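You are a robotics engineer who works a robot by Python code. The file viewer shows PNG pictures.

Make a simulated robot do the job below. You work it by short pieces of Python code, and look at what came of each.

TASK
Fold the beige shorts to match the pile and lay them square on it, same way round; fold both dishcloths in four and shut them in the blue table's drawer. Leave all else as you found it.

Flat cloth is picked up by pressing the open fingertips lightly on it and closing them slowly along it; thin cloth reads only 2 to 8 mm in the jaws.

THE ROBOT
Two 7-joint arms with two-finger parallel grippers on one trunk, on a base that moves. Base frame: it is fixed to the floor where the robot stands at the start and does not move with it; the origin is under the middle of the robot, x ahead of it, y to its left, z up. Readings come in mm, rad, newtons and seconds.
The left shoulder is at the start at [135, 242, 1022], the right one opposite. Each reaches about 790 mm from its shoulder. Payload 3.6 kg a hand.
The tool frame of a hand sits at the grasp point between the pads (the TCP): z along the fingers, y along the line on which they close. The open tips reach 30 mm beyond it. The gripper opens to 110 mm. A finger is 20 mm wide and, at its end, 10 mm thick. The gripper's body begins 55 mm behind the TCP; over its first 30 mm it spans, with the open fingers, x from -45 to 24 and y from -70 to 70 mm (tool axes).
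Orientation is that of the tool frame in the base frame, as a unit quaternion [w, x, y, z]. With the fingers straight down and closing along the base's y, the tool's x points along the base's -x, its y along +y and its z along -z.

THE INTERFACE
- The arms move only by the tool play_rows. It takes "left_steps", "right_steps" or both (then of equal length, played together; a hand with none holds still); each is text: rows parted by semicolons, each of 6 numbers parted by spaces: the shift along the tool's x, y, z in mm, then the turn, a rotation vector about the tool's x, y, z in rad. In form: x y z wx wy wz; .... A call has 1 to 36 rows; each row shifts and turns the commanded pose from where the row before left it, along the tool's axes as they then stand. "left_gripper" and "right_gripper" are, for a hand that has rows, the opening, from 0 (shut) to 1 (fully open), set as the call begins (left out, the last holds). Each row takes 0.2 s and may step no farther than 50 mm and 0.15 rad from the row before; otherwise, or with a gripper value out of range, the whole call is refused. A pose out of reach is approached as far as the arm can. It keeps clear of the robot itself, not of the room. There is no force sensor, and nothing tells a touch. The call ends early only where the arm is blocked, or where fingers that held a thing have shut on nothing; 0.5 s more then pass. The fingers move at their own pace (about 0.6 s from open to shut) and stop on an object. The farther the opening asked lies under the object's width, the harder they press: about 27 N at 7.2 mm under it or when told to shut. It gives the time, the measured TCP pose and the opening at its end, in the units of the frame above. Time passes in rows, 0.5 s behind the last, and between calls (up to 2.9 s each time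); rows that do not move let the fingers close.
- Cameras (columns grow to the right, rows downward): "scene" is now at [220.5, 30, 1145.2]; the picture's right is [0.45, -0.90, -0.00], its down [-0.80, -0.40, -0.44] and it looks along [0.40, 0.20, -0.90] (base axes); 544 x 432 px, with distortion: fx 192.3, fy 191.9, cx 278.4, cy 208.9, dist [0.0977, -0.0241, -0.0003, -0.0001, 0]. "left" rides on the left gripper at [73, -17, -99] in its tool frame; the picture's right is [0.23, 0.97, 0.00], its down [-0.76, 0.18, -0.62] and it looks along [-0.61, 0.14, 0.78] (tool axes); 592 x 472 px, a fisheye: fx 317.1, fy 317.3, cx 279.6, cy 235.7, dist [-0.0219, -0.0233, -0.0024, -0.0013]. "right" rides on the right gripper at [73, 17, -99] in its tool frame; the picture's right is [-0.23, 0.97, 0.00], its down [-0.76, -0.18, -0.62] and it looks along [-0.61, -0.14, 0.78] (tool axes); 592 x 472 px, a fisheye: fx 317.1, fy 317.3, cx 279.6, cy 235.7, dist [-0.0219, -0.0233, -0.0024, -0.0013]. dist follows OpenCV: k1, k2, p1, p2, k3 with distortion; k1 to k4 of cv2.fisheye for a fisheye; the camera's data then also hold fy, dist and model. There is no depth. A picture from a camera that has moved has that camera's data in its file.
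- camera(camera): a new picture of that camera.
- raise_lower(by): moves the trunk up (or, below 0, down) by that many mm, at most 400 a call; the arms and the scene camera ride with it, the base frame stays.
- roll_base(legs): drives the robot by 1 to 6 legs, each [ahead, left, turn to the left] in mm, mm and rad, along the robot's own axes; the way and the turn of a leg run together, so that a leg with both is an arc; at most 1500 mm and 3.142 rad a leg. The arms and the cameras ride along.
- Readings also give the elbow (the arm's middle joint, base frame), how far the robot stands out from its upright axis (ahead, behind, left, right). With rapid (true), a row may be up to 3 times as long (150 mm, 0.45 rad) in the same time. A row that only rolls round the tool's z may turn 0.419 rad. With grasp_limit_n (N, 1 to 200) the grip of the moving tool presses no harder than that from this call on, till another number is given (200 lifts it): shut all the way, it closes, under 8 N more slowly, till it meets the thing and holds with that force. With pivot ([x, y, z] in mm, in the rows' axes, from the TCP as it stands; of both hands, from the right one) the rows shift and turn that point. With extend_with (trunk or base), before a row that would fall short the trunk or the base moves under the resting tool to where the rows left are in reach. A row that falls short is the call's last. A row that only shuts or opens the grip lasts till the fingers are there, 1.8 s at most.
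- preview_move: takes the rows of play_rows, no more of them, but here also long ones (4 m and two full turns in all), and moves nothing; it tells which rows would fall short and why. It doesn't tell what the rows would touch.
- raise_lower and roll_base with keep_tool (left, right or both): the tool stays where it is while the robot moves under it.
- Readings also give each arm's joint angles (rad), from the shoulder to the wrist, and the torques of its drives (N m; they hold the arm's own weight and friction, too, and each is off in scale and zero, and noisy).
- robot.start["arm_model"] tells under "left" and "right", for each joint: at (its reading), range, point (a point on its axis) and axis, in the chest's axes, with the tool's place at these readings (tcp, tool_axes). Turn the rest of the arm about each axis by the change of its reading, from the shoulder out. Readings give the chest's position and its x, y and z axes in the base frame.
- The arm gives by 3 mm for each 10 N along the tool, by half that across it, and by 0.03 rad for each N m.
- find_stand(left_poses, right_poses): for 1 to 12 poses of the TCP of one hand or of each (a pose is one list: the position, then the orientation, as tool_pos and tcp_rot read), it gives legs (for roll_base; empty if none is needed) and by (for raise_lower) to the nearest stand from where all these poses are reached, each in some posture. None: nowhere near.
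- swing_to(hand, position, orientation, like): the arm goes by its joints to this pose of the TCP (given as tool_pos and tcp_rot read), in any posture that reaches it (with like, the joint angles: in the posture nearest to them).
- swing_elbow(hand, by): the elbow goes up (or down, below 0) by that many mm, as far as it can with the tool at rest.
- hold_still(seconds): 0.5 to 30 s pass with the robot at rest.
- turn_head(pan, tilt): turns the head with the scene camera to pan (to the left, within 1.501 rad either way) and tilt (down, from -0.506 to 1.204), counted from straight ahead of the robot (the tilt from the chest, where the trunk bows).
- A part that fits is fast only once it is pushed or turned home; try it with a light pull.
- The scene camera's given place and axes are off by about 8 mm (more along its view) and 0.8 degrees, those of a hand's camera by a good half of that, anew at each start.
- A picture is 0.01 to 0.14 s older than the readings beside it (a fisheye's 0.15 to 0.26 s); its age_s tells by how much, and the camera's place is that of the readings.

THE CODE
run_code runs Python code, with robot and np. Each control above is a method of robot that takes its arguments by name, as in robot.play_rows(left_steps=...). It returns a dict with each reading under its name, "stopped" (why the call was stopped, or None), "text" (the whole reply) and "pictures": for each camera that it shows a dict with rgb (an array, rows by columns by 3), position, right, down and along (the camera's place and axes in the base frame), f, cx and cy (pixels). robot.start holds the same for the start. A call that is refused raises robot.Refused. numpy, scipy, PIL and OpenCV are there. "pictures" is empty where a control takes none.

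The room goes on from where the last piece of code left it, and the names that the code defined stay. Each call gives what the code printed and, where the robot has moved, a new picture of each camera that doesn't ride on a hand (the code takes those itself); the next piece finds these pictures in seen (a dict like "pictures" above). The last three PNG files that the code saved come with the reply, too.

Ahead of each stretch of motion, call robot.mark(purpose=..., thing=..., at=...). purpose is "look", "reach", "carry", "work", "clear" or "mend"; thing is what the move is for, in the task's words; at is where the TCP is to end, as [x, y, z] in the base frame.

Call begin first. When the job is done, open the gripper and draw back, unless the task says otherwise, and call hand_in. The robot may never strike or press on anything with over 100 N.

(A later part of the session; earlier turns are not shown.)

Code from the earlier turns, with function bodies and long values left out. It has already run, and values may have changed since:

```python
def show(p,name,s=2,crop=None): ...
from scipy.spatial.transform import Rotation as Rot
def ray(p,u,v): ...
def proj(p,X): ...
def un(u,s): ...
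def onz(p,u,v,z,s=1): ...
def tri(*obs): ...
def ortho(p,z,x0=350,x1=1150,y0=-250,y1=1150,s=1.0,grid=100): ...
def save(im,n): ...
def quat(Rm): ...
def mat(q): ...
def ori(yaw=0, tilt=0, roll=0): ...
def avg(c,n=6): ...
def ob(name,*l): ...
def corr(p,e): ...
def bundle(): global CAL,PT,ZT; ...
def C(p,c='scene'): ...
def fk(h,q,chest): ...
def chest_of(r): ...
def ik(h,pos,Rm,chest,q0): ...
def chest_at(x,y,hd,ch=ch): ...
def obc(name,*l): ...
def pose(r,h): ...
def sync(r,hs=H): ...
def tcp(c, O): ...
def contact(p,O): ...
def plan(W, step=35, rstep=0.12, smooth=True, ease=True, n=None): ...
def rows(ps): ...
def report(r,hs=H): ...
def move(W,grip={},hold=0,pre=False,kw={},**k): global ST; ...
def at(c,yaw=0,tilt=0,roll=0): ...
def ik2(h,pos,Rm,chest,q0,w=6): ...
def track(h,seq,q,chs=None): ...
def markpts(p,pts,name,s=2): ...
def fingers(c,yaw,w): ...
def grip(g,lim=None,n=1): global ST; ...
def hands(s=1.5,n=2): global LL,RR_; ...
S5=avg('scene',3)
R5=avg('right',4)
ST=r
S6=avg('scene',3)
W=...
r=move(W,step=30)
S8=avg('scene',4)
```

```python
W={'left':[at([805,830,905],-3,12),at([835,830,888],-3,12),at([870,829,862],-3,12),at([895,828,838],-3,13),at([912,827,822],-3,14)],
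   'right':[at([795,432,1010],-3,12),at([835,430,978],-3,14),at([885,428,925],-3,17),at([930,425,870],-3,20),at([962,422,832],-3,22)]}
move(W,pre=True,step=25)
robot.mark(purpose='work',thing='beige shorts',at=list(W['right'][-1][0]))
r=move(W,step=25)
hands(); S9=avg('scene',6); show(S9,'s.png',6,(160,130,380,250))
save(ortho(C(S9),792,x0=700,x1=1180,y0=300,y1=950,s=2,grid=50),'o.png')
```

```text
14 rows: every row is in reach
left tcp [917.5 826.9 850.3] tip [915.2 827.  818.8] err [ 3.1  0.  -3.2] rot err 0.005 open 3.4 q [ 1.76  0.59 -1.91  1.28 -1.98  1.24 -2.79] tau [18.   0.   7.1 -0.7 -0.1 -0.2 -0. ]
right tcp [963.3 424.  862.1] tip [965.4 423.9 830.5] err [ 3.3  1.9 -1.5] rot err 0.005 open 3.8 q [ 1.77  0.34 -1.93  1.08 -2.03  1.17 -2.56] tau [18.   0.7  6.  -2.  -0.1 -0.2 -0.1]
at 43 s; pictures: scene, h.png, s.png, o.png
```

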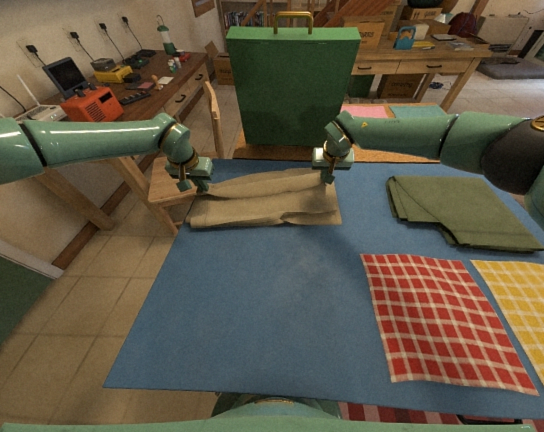

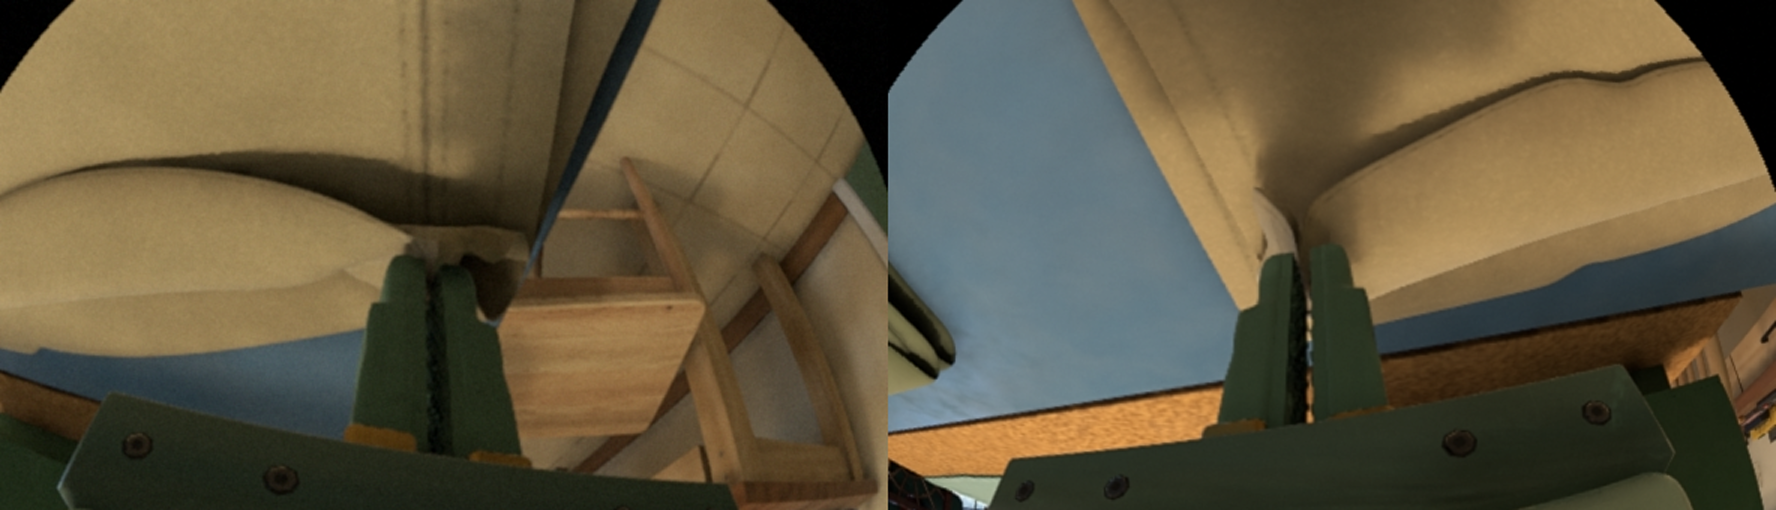

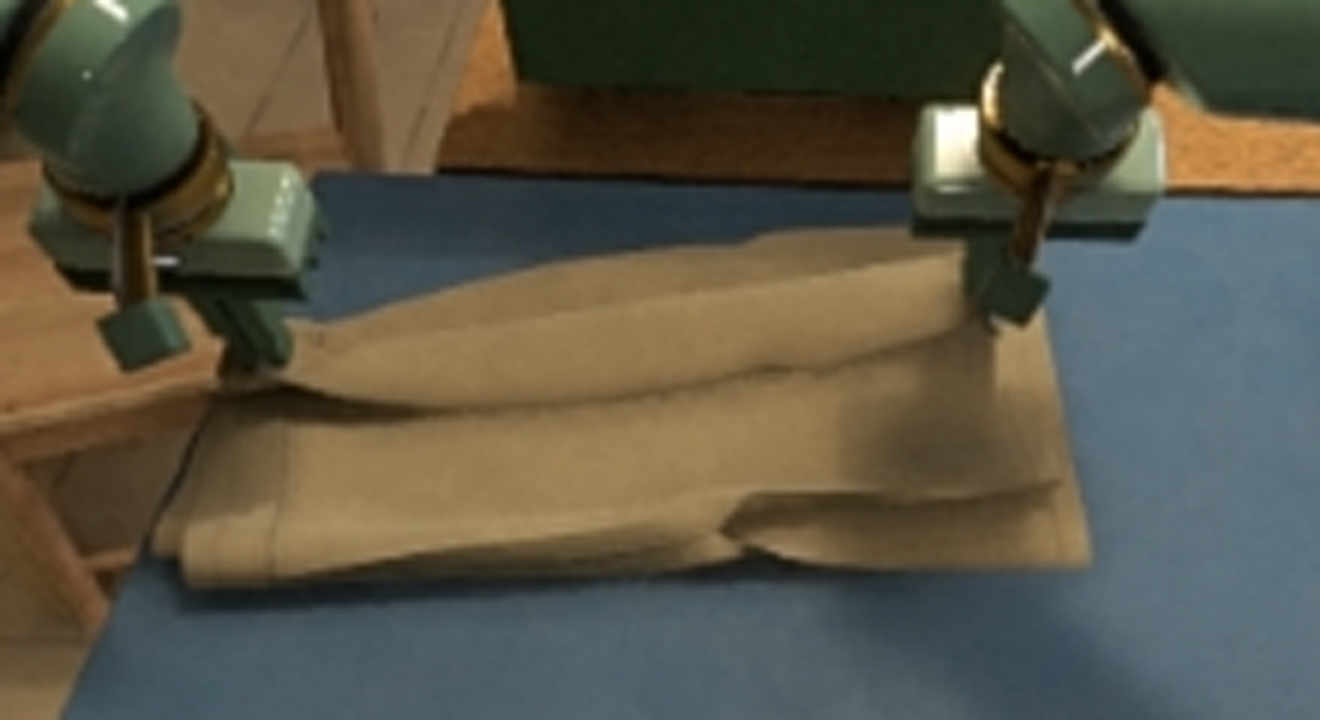

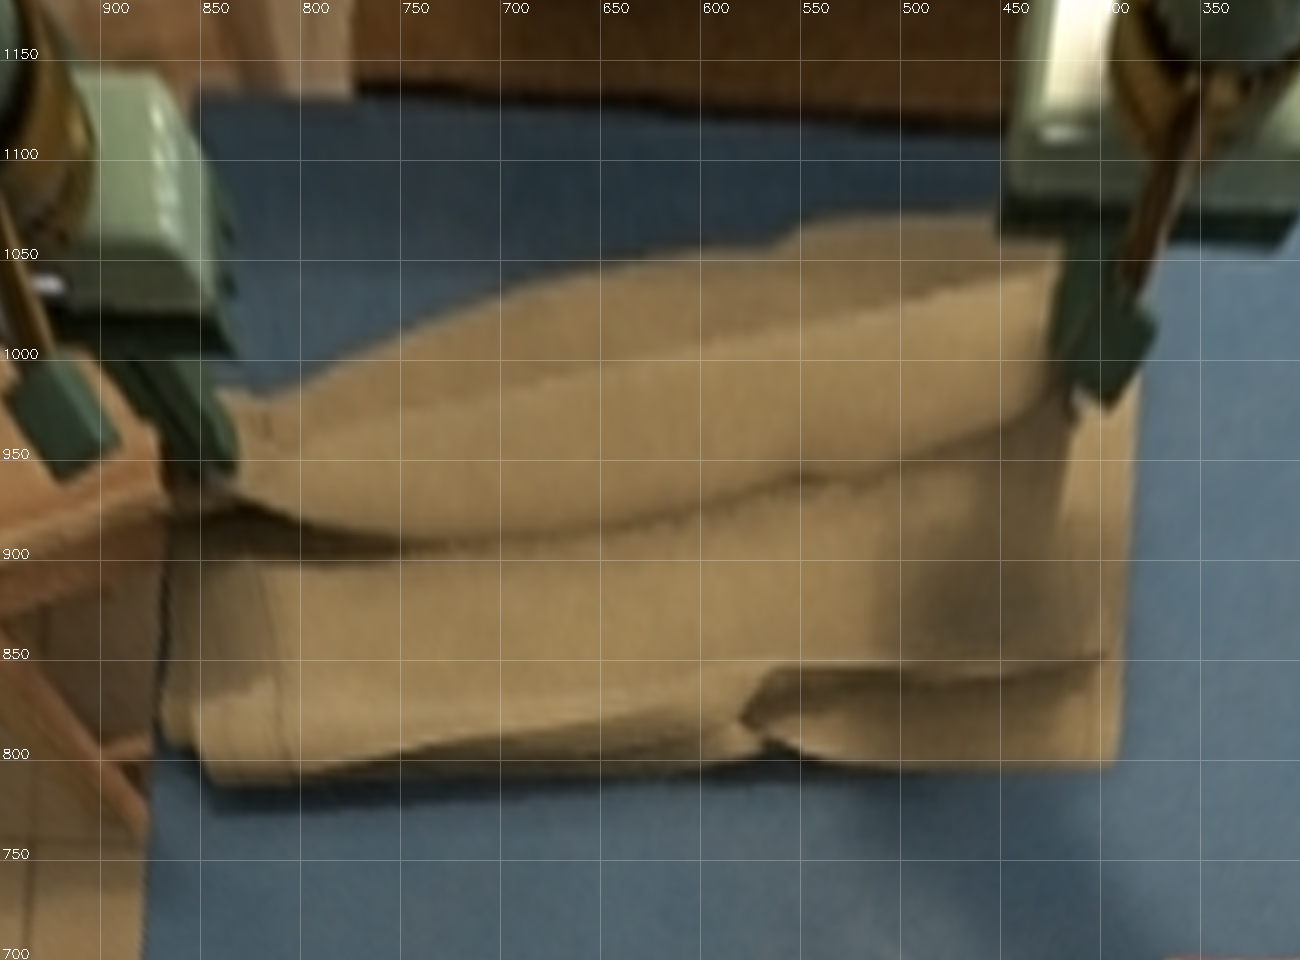

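```python
def lean(c,yaw,ln,hd=0):
    # tip centre at c, hand yawed about its own axis, fingertips leaning toward heading hd by ln degrees
    O=Rot.from_euler('z',hd,degrees=True).as_matrix()@Rot.from_euler('y',-ln,degrees=True).as_matrix()@ori(yaw-hd)
    return np.array(c,float)-30*O[:,2],O
W={'left':[lean([930,812,836],40,12),lean([942,795,836],80,12)],
   'right':[lean([995,432,845],-45,26),lean([1018,445,843],-85,31)]}
move(W,pre=True,step=25,rstep=0.11)
robot.mark(purpose='work',thing='beige shorts',at=list(W['right'][-1][0]))
r=move(W,step=25,rstep=0.11)
hands(); S9=avg('scene',6); show(S9,'s.png',6,(160,130,380,250))
```

```text
16 rows: every row is in reach
left tcp [939.  794.6 862.2] tip [944.2 787.5 832.6] err [ 3.2 -0.4 -3.1] rot err 0.007 open 3.4 q [ 1.7   0.46 -1.75  1.1  -2.07  1.41 -1.46] tau [19.5  0.8  6.7 -0.1 -0.1 -0.2 -0. ]
right tcp [1005.6  445.6  866.8] tip [1020.6  455.   840.8] err [ 3.1  0.6 -1.9] rot err 0.011 open 3.7 q [ 1.62  0.26 -1.66  0.92 -2.32  1.14 -1.15] tau [18.7  0.6  5.7 -1.2 -0.2 -0.4  0. ]
at 47 s; pictures: scene, h.png, s.png
```

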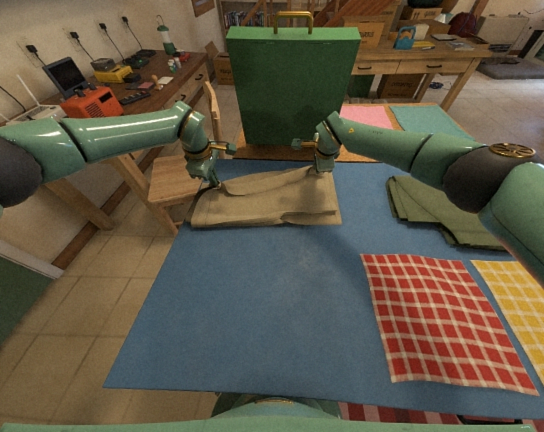

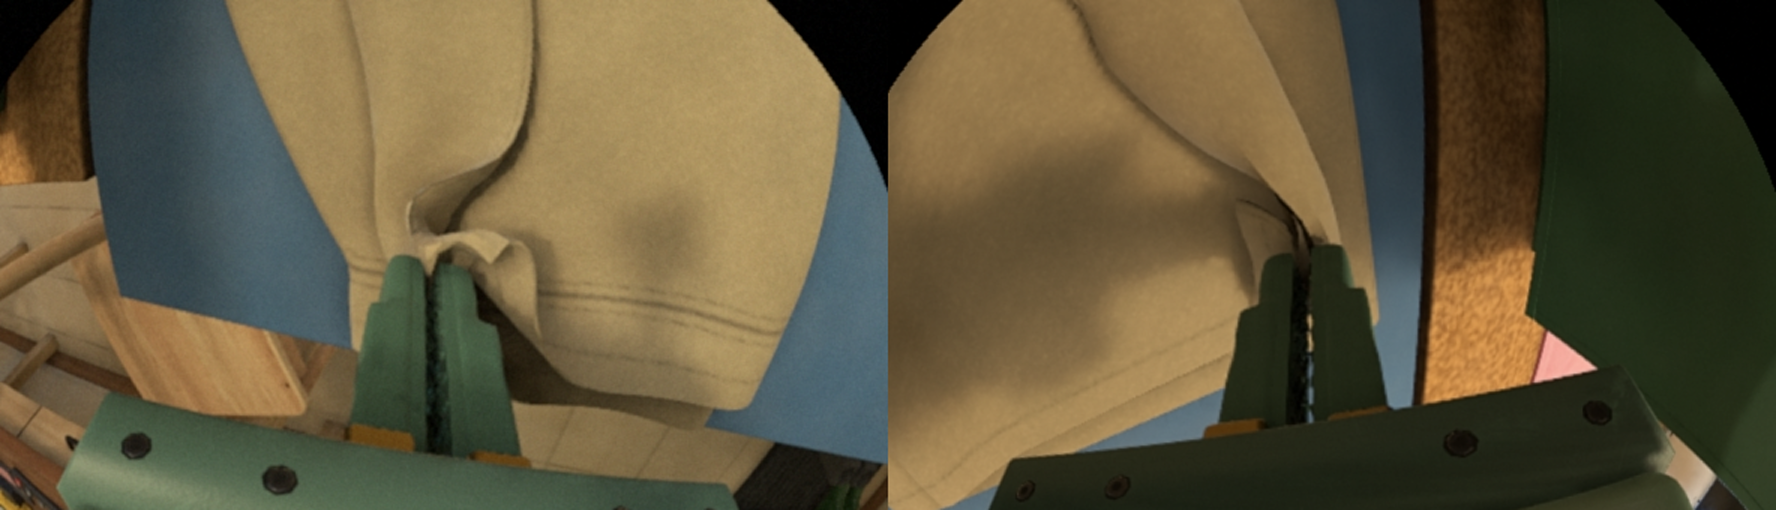

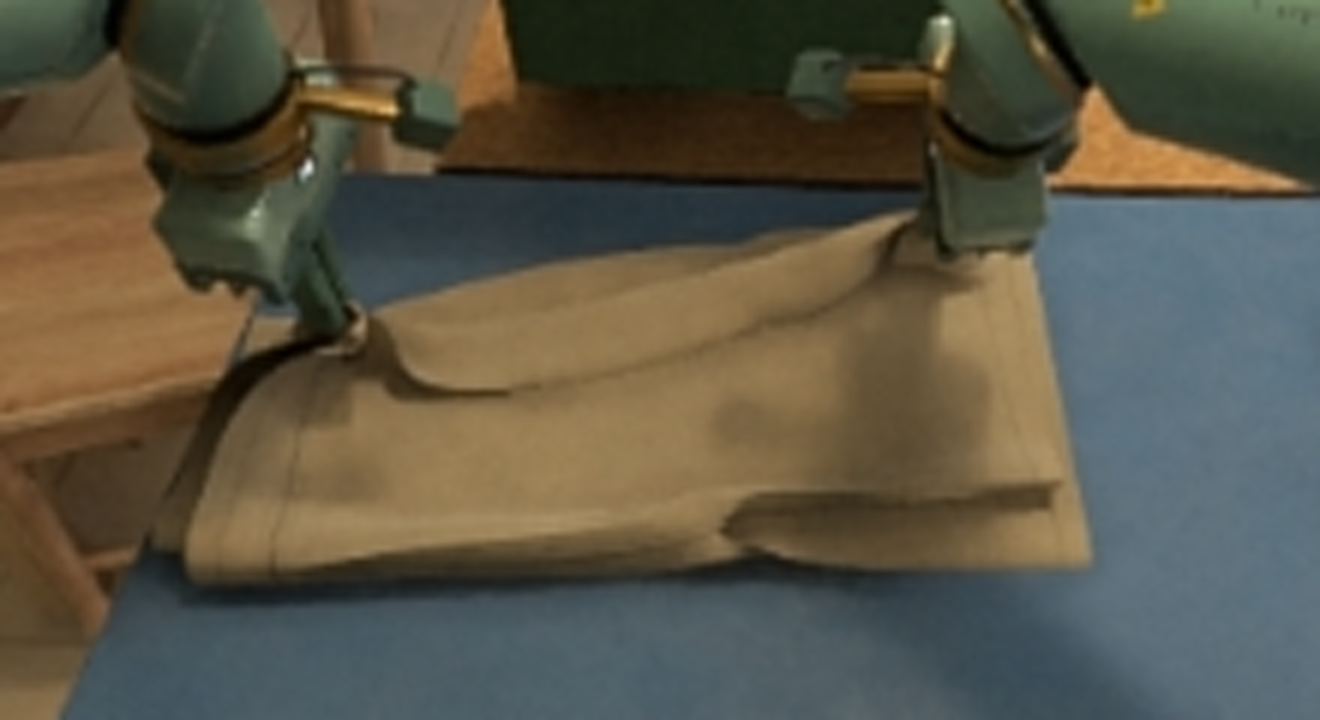

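```python
robot.mark(purpose='clear',thing='beige shorts',at=list(at([880,520,880],-3,22)[0]))
r=grip({'left':50,'right':50})
W={'left':[lean([935,790,875],65,13),at([860,715,885],-3,18)],
   'right':[lean([1000,450,885],-70,29),at([885,510,885],-3,20)]}
r=move(W,step=35,rstep=0.135,grip={'left':100,'right':100})
hands(); S9=avg('scene',6); show(S9,'s.png',6,(160,130,380,250))
```

```text
left tcp [939.3 794.9 862.3] tip [944.5 787.8 832.7] err [ 3.5 -0.1 -3. ] rot err 0.007 open 49.9 q [ 1.7   0.46 -1.75  1.09 -2.07  1.41 -1.47] tau [18.8 -0.2  6.8 -0.3 -0.  -0.2 -0.1]
right tcp [1005.2  445.4  865.9] tip [1020.1  454.3  839.9] err [ 2.7  0.4 -2.8] rot err 0.007 open 50.5 q [ 1.62  0.26 -1.66  0.92 -2.31  1.14 -1.15] tau [18.1  0.1  6.1 -1.4 -0.2 -0.4 -0. ]
dt 1.2
left tcp [863.  715.5 913.9] tip [862.9 715.5 882.3] err [ 2.8  0.5 -2.7] rot err 0.004 open 100.3 q [ 1.93  0.48 -1.93  1.62 -2.1   1.35 -2.38] tau [16.9  0.   7.6 -0.9 -0.2 -0.2 -0. ]
right tcp [886.9 510.9 914.4] tip [887.9 510.8 882.8] err [ 2.8  0.9 -2.2] rot err 0.006 open 100.0 q [ 1.93  0.29 -1.94  1.43 -2.09  1.36 -2.27] tau [15.7 -0.1  6.9 -2.2 -0.  -0.2 -0.1]
at 52 s; pictures: scene, h.png, s.png
```

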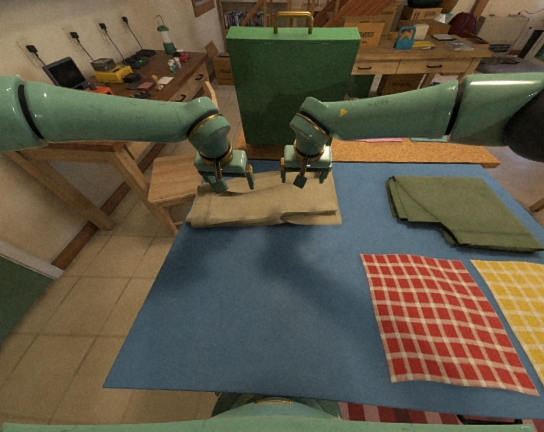

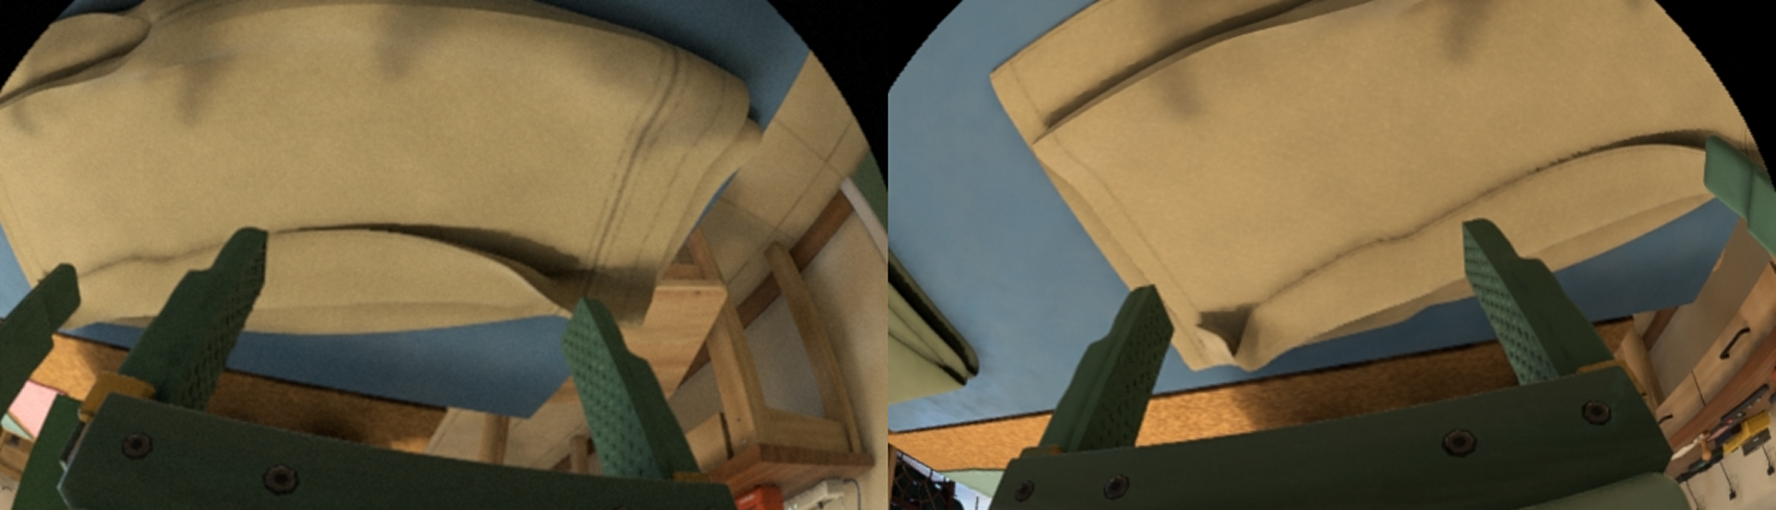

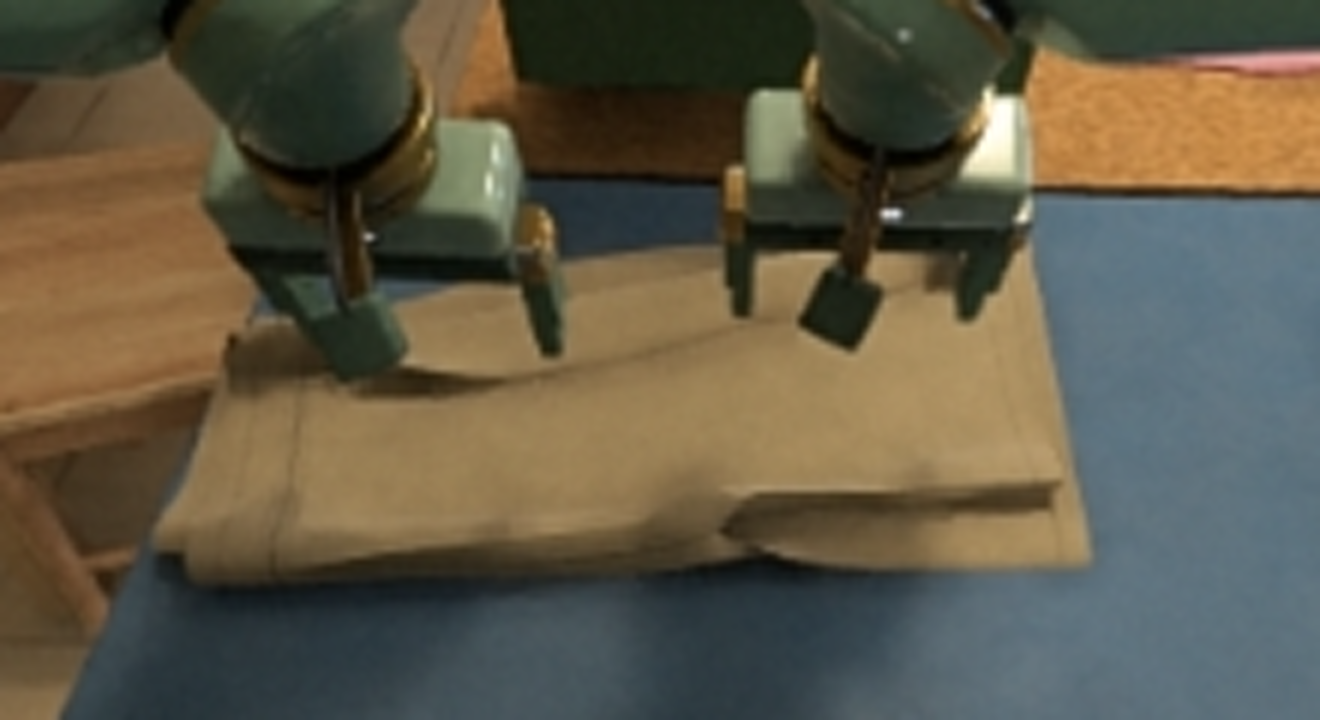

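```python
LL=avg('left',6); RR_=avg('right',6)
a=ortho(C(LL,'left'),800,x0=760,x1=1120,y0=340,y1=900,s=2.2,grid=50); b=ortho(C(RR_,'right'),800,x0=760,x1=1120,y0=340,y1=900,s=2.2,grid=50)
save(a,'a.png'); save(b,'b.png')
save(ortho(C(S9),800,x0=760,x1=1120,y0=340,y1=900,s=2.2,grid=50),'c.png')
```

```text
at 52 s; pictures: a.png, b.png, c.png
```

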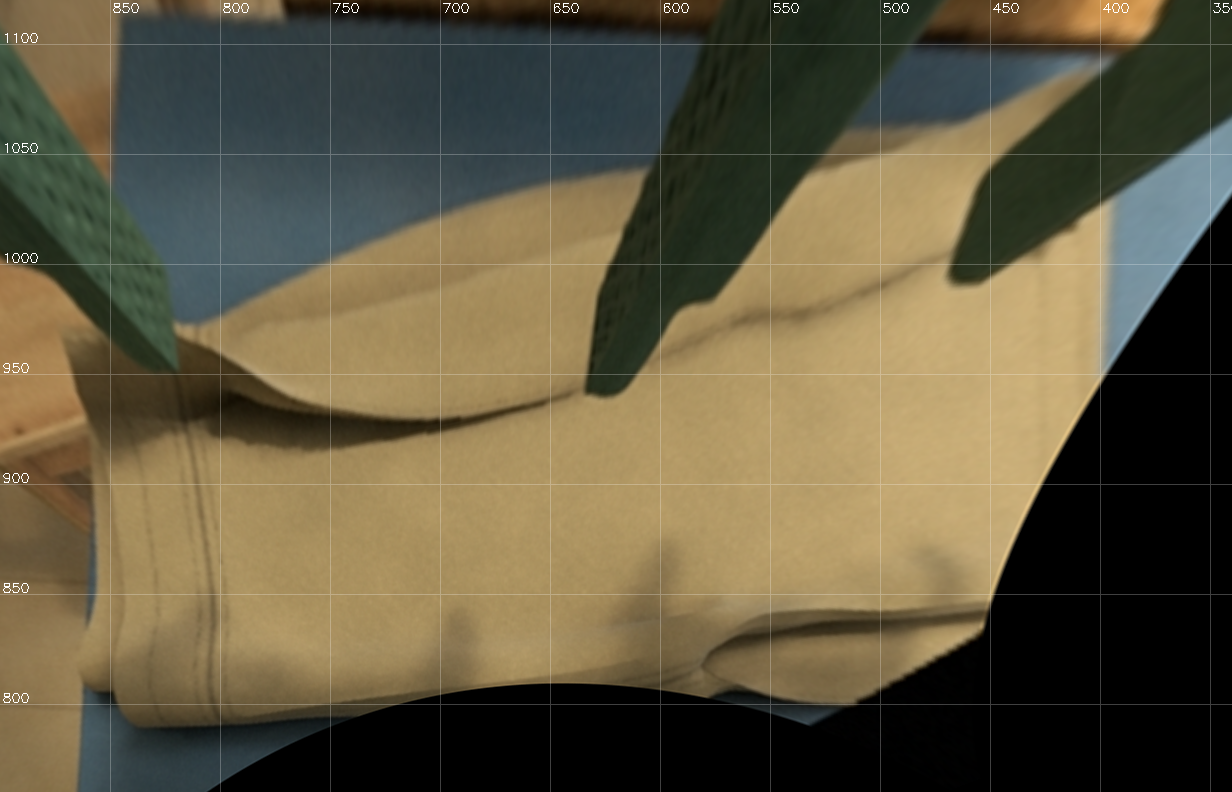

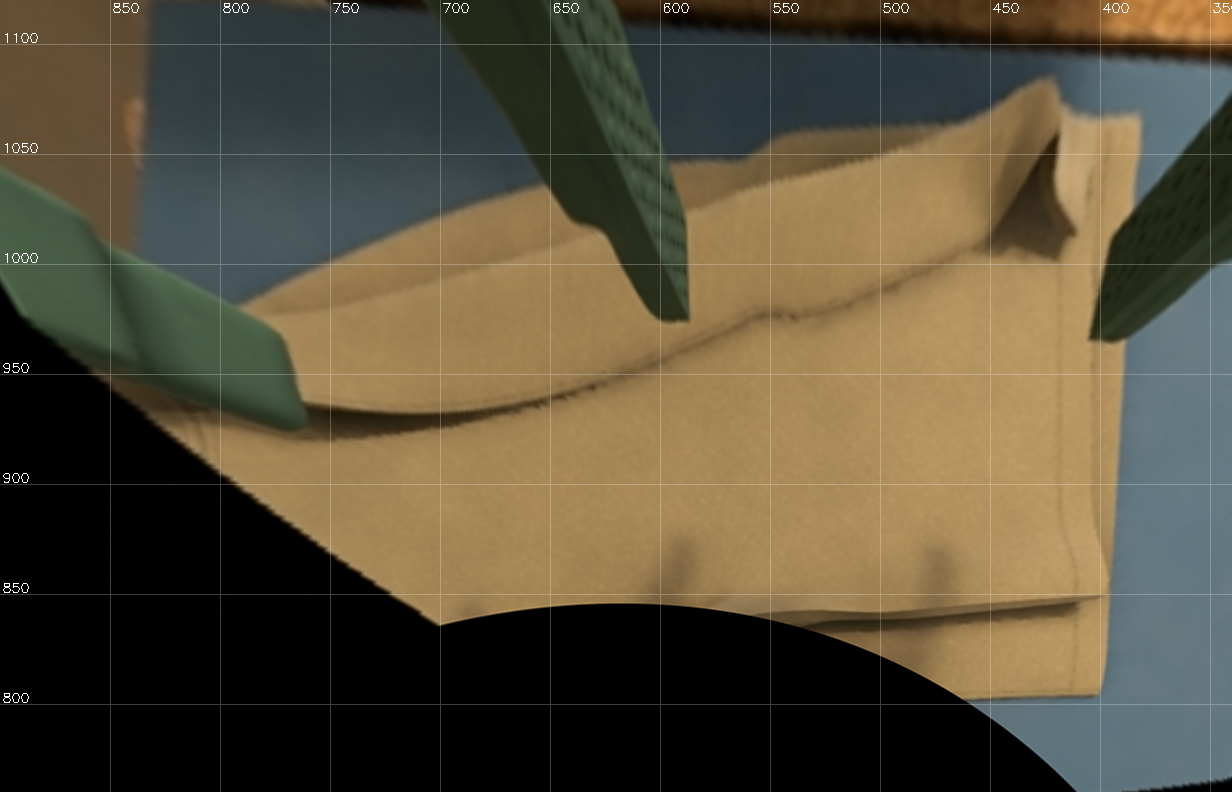

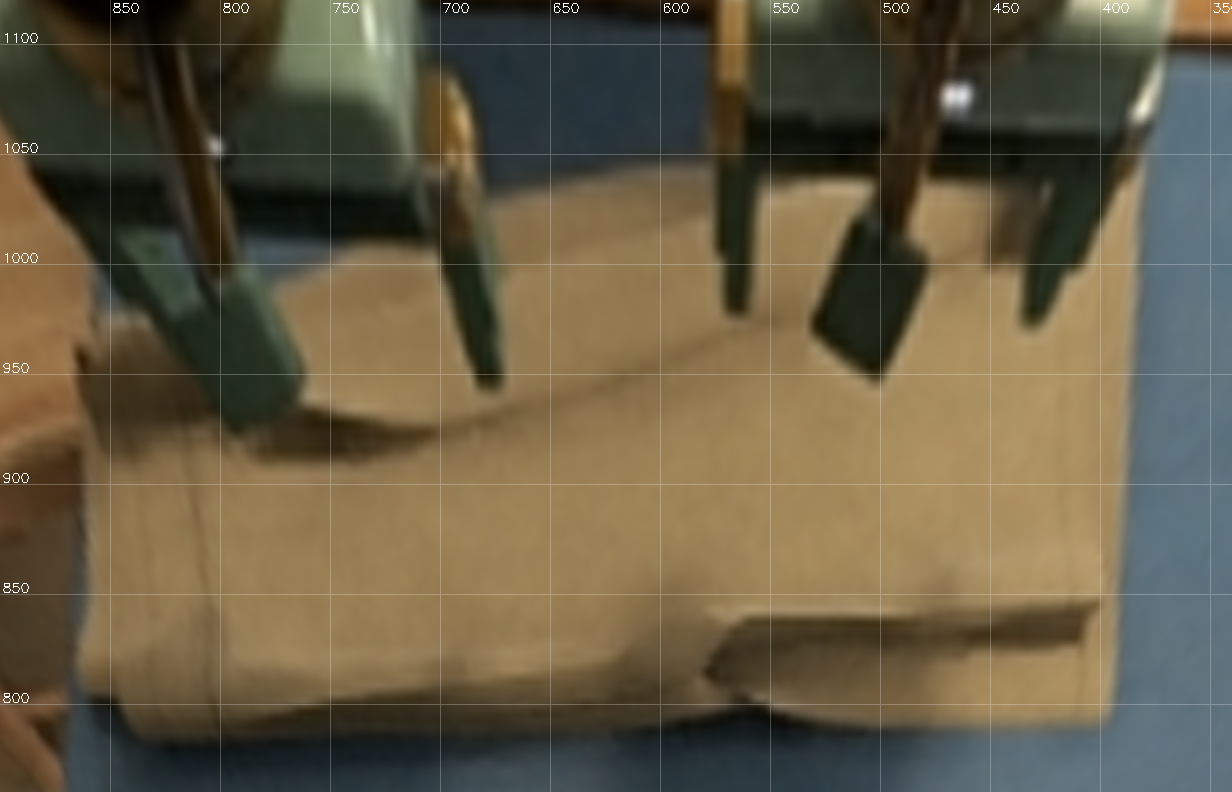

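```python
W={'left':[at([890,702,825],-3,22),at([912,700,797],-3,25),at([965,698,797],-3,30),at([1030,695,797],-3,39)],
   'right':[at([925,506,825],0,26),at([948,505,797],0,29),at([995,503,797],0,35),at([1045,500,797],0,43)]}
move(W,pre=True,step=18)
robot.mark(purpose='mend',thing='beige shorts',at=list(W['right'][-1][0]))
r=move(W,step=18)
hands(); S9=avg('scene',6); show(S9,'s.png',6,(160,130,380,250))
```

```text
14 rows: every row is in reach
left tcp [1022.5  695.1  823.9] tip [1033.8  694.5  794.4] err [ 3.6 -0.5 -2.7] rot err 0.010 open 100.3 q [ 1.59  0.14 -1.88  0.79 -2.26  0.83 -2.39] tau [20.1 -0.   5.1 -0.8 -0.3 -0.4 -0. ]
right tcp [1035.1  500.6  823.8] tip [1048.5  500.5  795.2] err [ 3.2  0.6 -2. ] rot err 0.011 open 100.0 q [ 1.57  0.01 -1.92  0.62 -2.29  0.78 -2.3 ] tau [17.2 -0.5  3.5 -2.  -0.2 -0.4 -0. ]
at 56 s; pictures: scene, h.png, s.png
```

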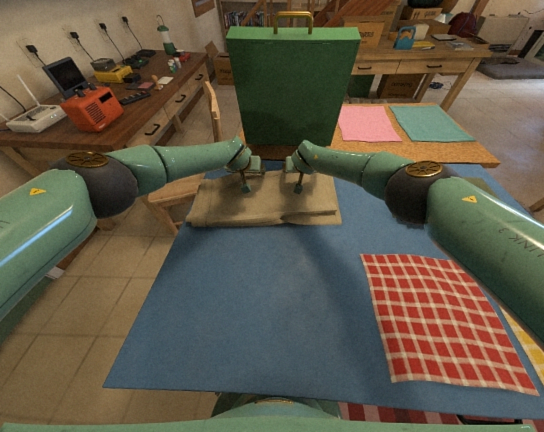

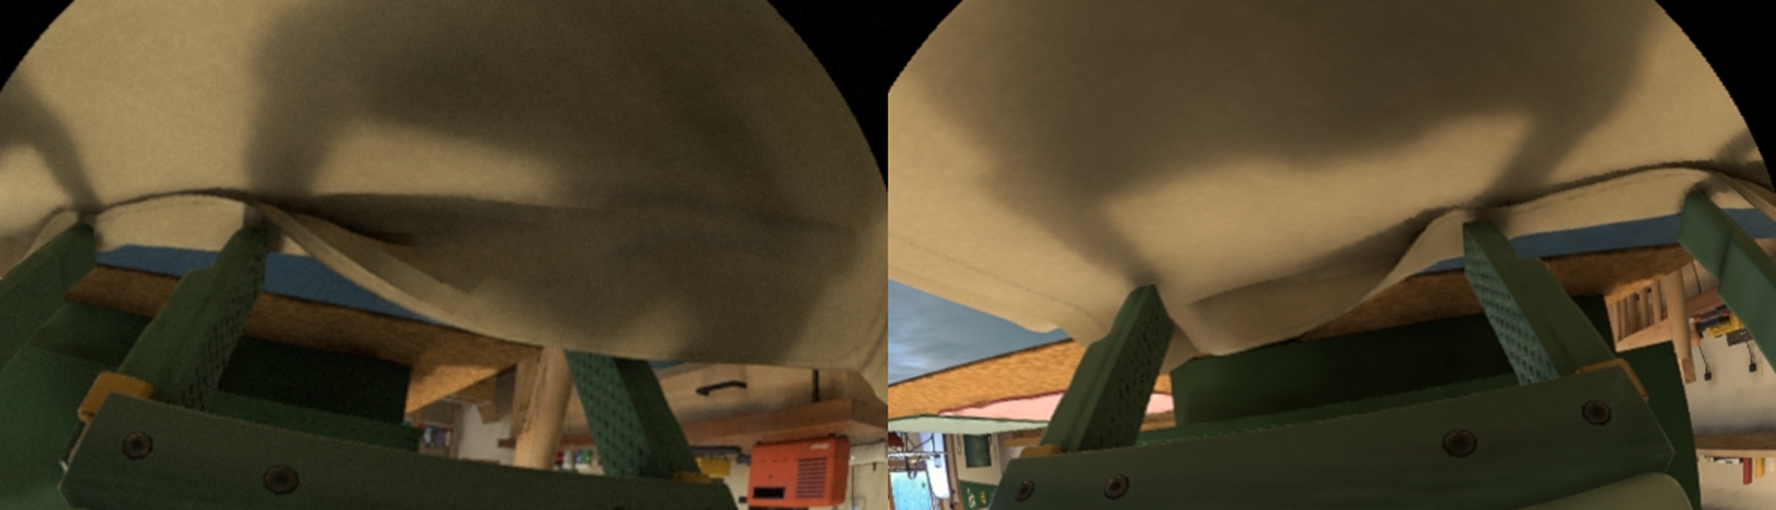

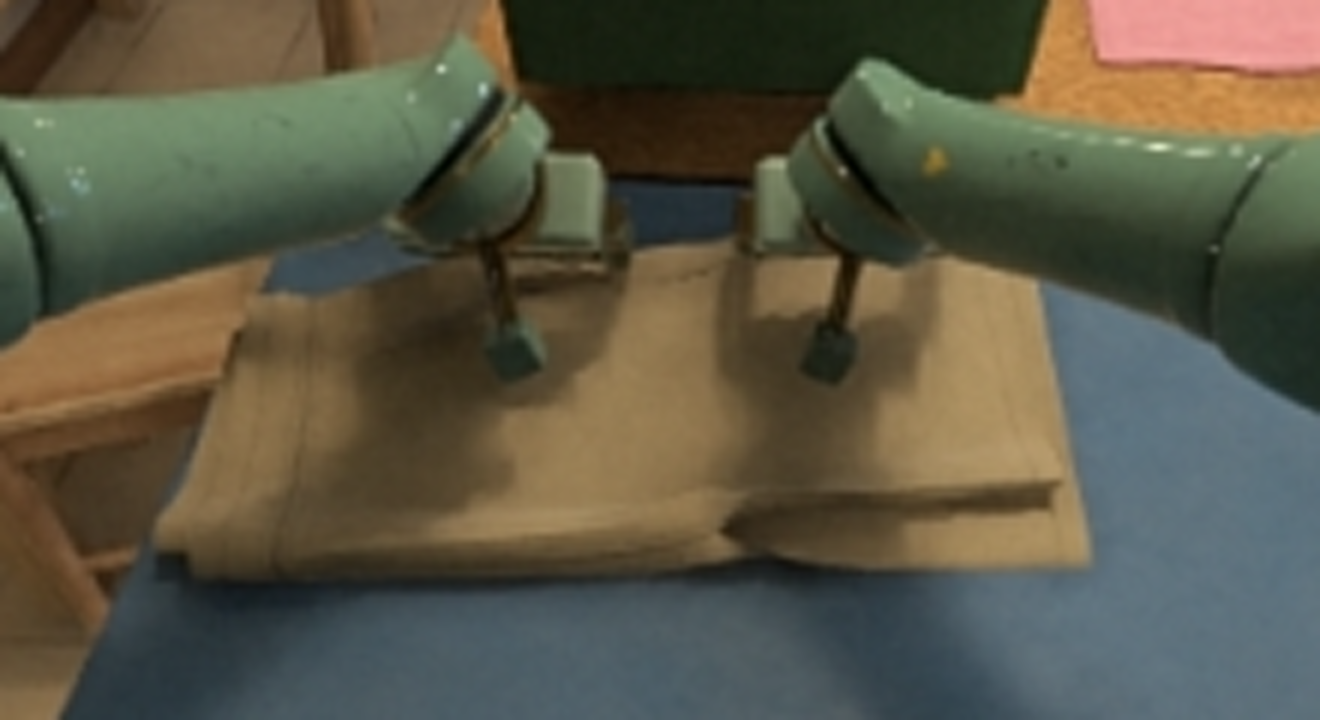

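```python
W={'left':[at([1048,695,798],-3,42),at([1045,697,840],-3,40),at([985,705,900],-3,30)],
   'right':[at([1058,500,798],0,45),at([1055,500,840],0,44),at([960,500,900],0,30)]}
move(W,pre=True,step=25)
r=move(W,step=25)
hands(); S9=avg('scene',6); show(S9,'s.png',6,(160,130,380,250))
```

```text
8 rows: every row is in reach
left tcp [982.3 704.8 928.5] tip [988.9 704.3 897.6] err [ 3.6 -0.5 -2.5] rot err 0.010 open 100.3 q [ 1.85  0.29 -1.89  1.13 -2.1   1.16 -2.53] tau [19.4  0.9  6.6 -0.9 -0.3 -0.3  0. ]
right tcp [956.3 500.7 928.6] tip [962.8 500.7 897.6] err [ 2.6  0.7 -2.4] rot err 0.006 open 100.0 q [ 1.88  0.25 -1.92  1.23 -2.16  1.22 -2.36] tau [17.9  0.   6.9 -2.7 -0.1 -0.3 -0. ]
at 58 s; pictures: scene, h.png, s.png
```

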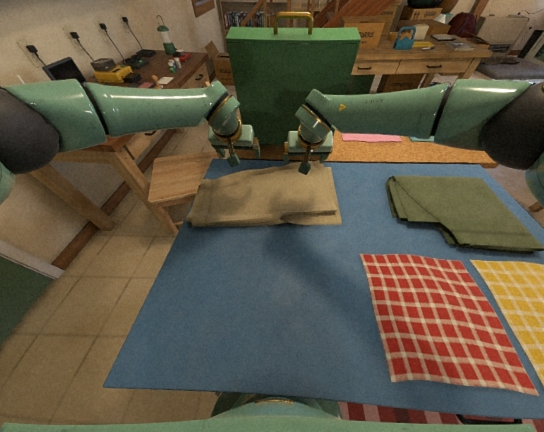

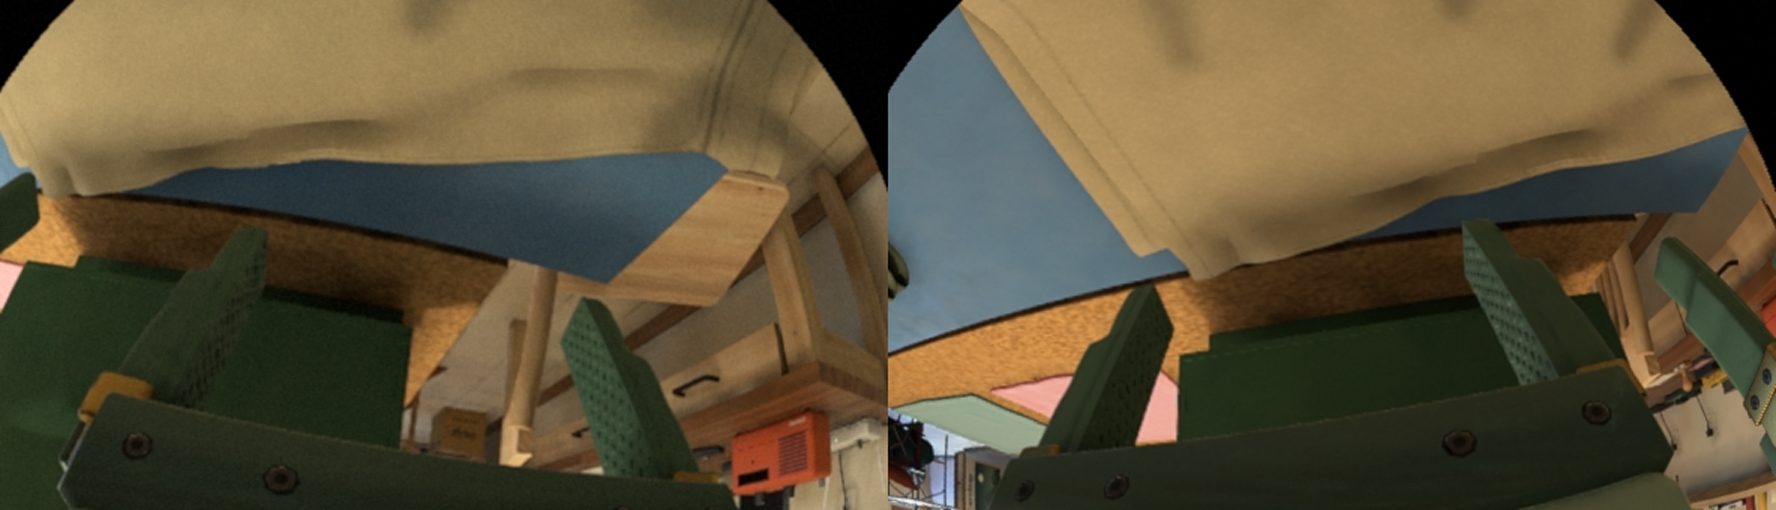

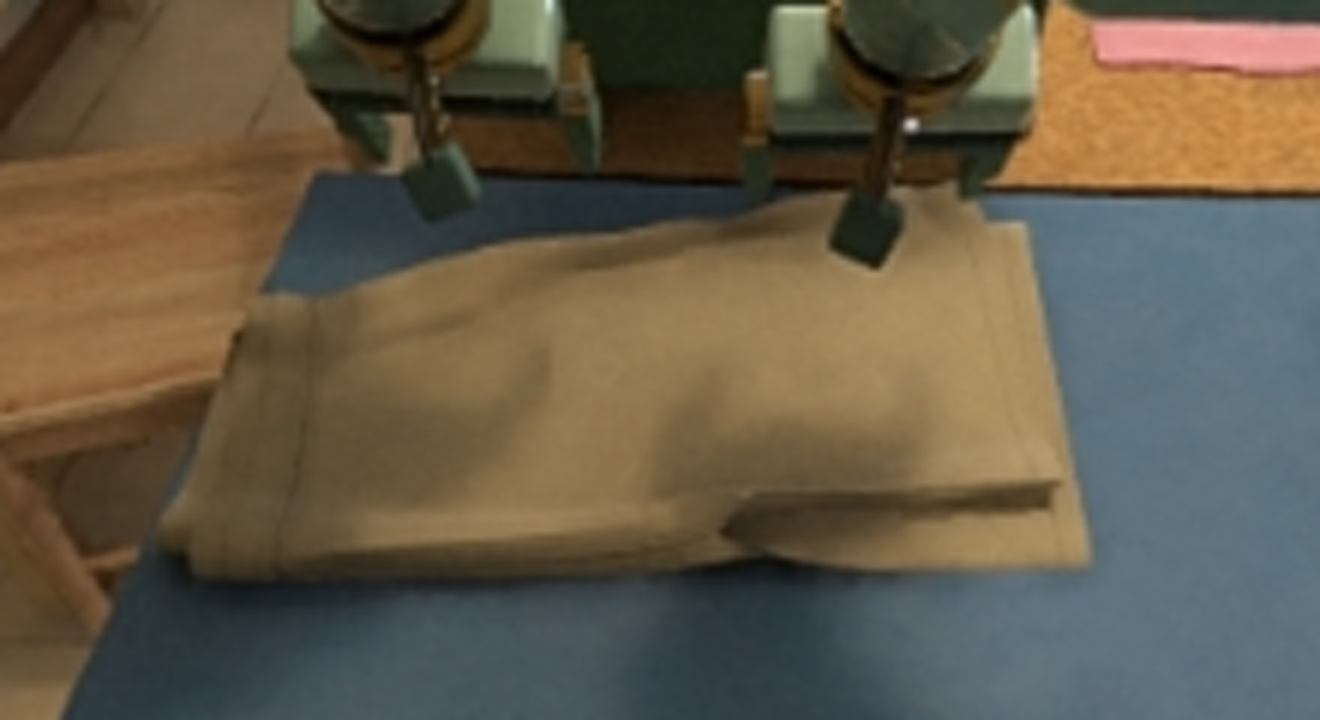

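```python
LL=avg('left',6); RR_=avg('right',6); S9=avg('scene',10)
k=dict(x0=760,x1=1160,y0=340,y1=900,s=2.2,grid=50)
save(ortho(C(LL,'left'),792,**k),'a.png'); save(ortho(C(RR_,'right'),792,**k),'b.png'); save(ortho(C(S9),792,**k),'c.png')
print('top hem corner',tri((C(LL,'left'),48,195,1.5),(C(RR_,'right'),1196-888,280,1.5)))
print('low hem corner',tri((C(LL,'left'),18,165,1.5),(C(RR_,'right'),1138-888,256,1.5)))
```

```text
top hem corner (array([1117.4,  402.7,  796.2]), [0.1, 0.1])
low hem corner (array([1086.5,  370.2,  785.5]), [0.7, 0.7])
at 58 s; pictures: a.png, b.png, c.png
```

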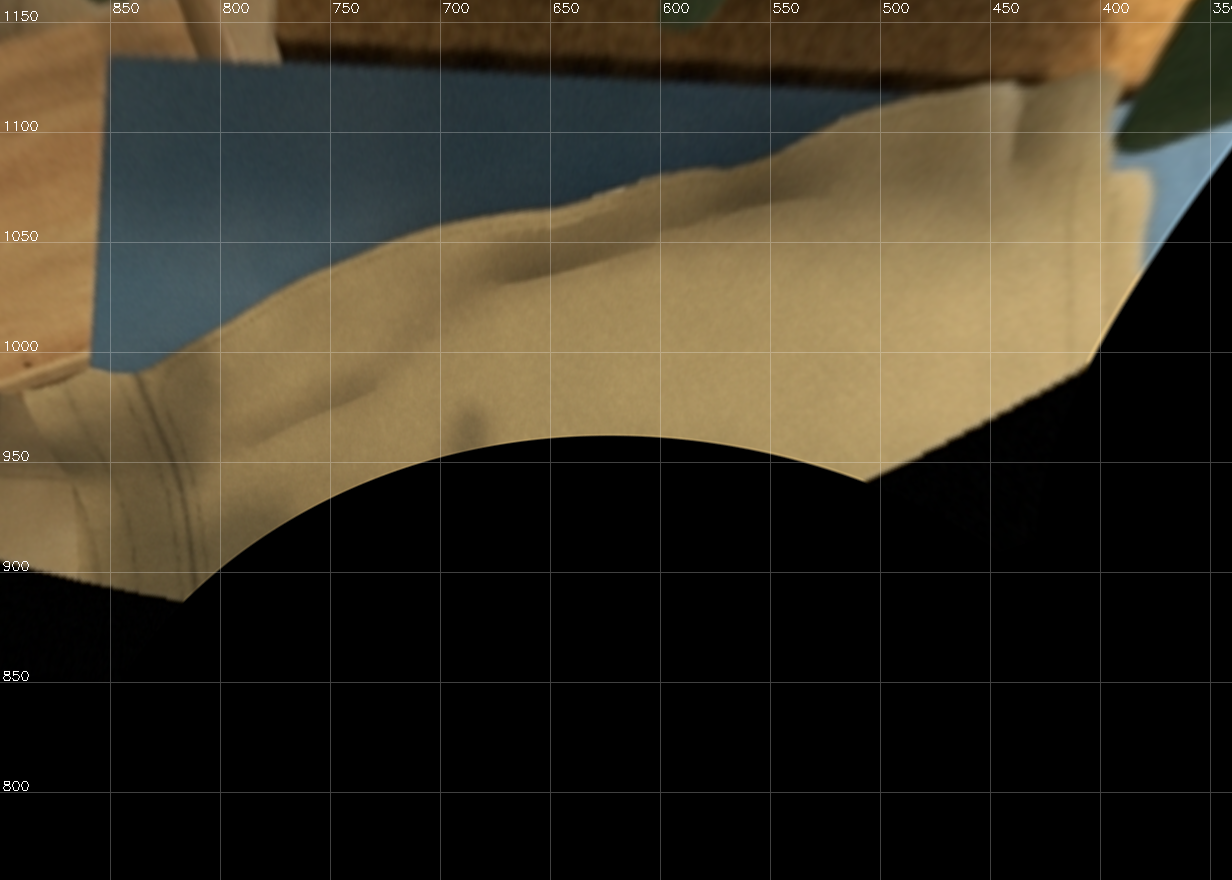

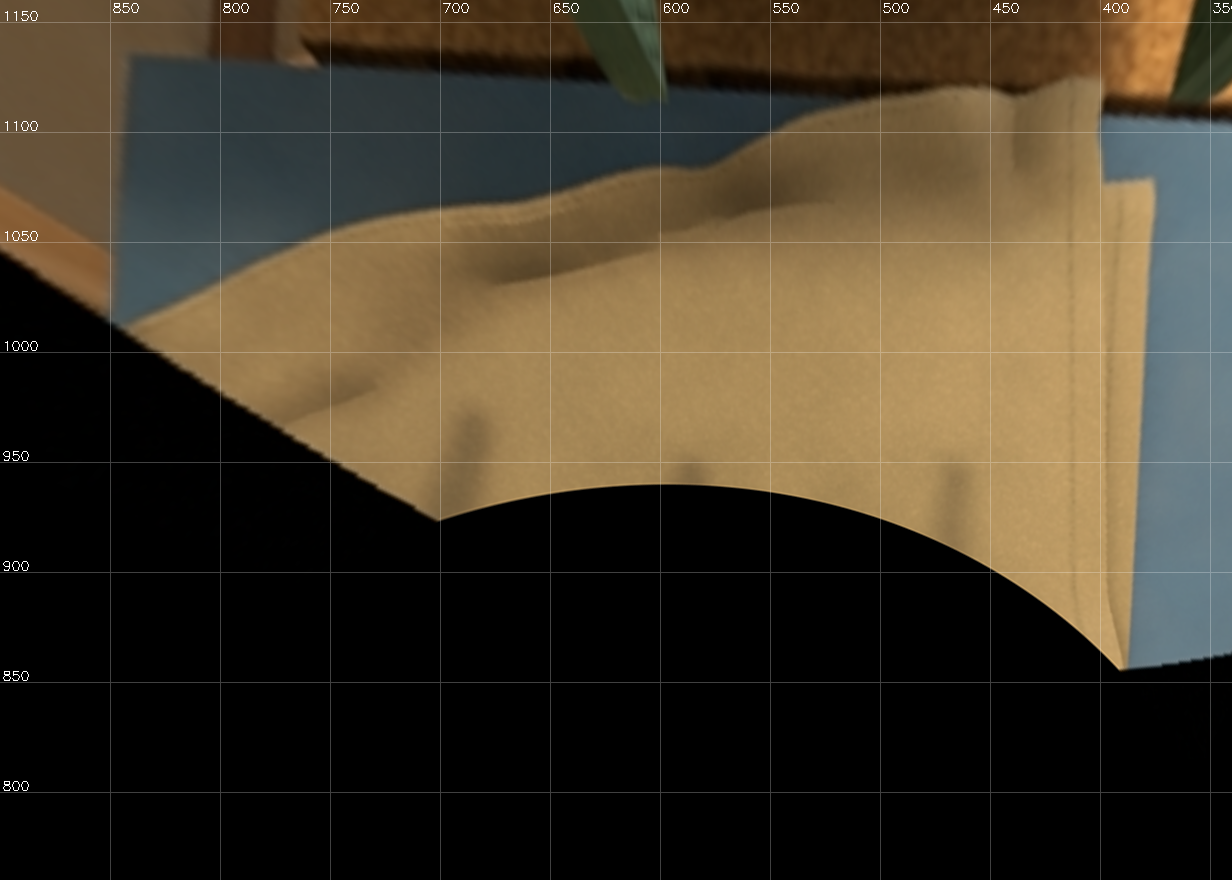

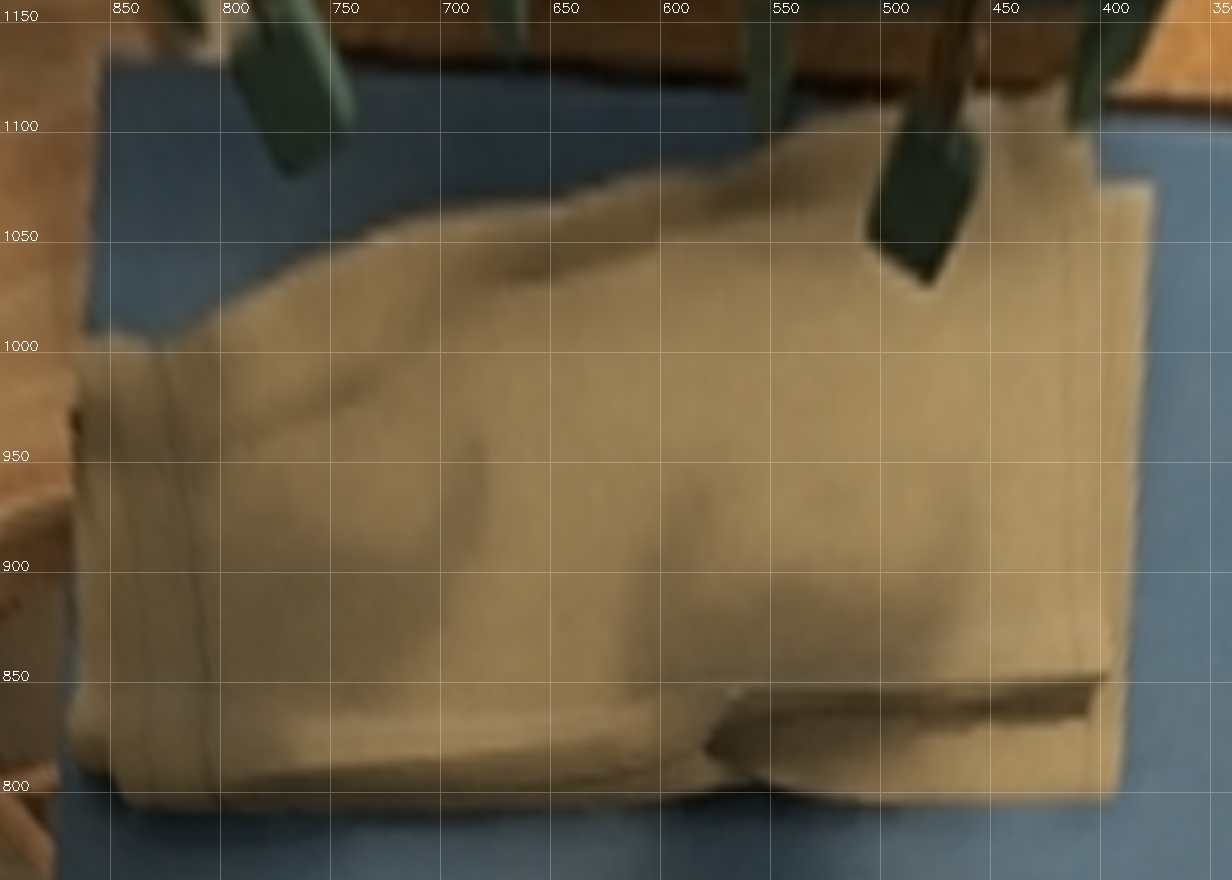

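```python
sync(ST)
W={'right':[lean([890,450,880],-50,35),lean([838,426,835],-92,40),lean([846,425,812],-92,40)]}
move(W,pre=True,step=30,rstep=0.135)
robot.mark(purpose='mend',thing='beige shorts',at=list(W['right'][-1][0]))
r=move(W,step=30,rstep=0.135,grip={'right':44})
RR_=avg('right',4); show(RR_,'r.png',2.5,(0,0,592,330)); S9=avg('scene',4); show(S9,'s.png',6,(160,130,380,250))
```

```text
15 rows: every row is in reach
right tcp [827.4 424.9 835.3] tip [846.6 419.7 812.2] err [ 0.7 -0.1  0.3] rot err 0.008 open 44.2 q [ 2.07  0.4  -2.51  1.96 -2.83  1.01  0.33] tau [13.2 -0.3  5.5 -1.8 -0.2  0.  -0. ]
at 62 s; pictures: scene, r.png, s.png
```

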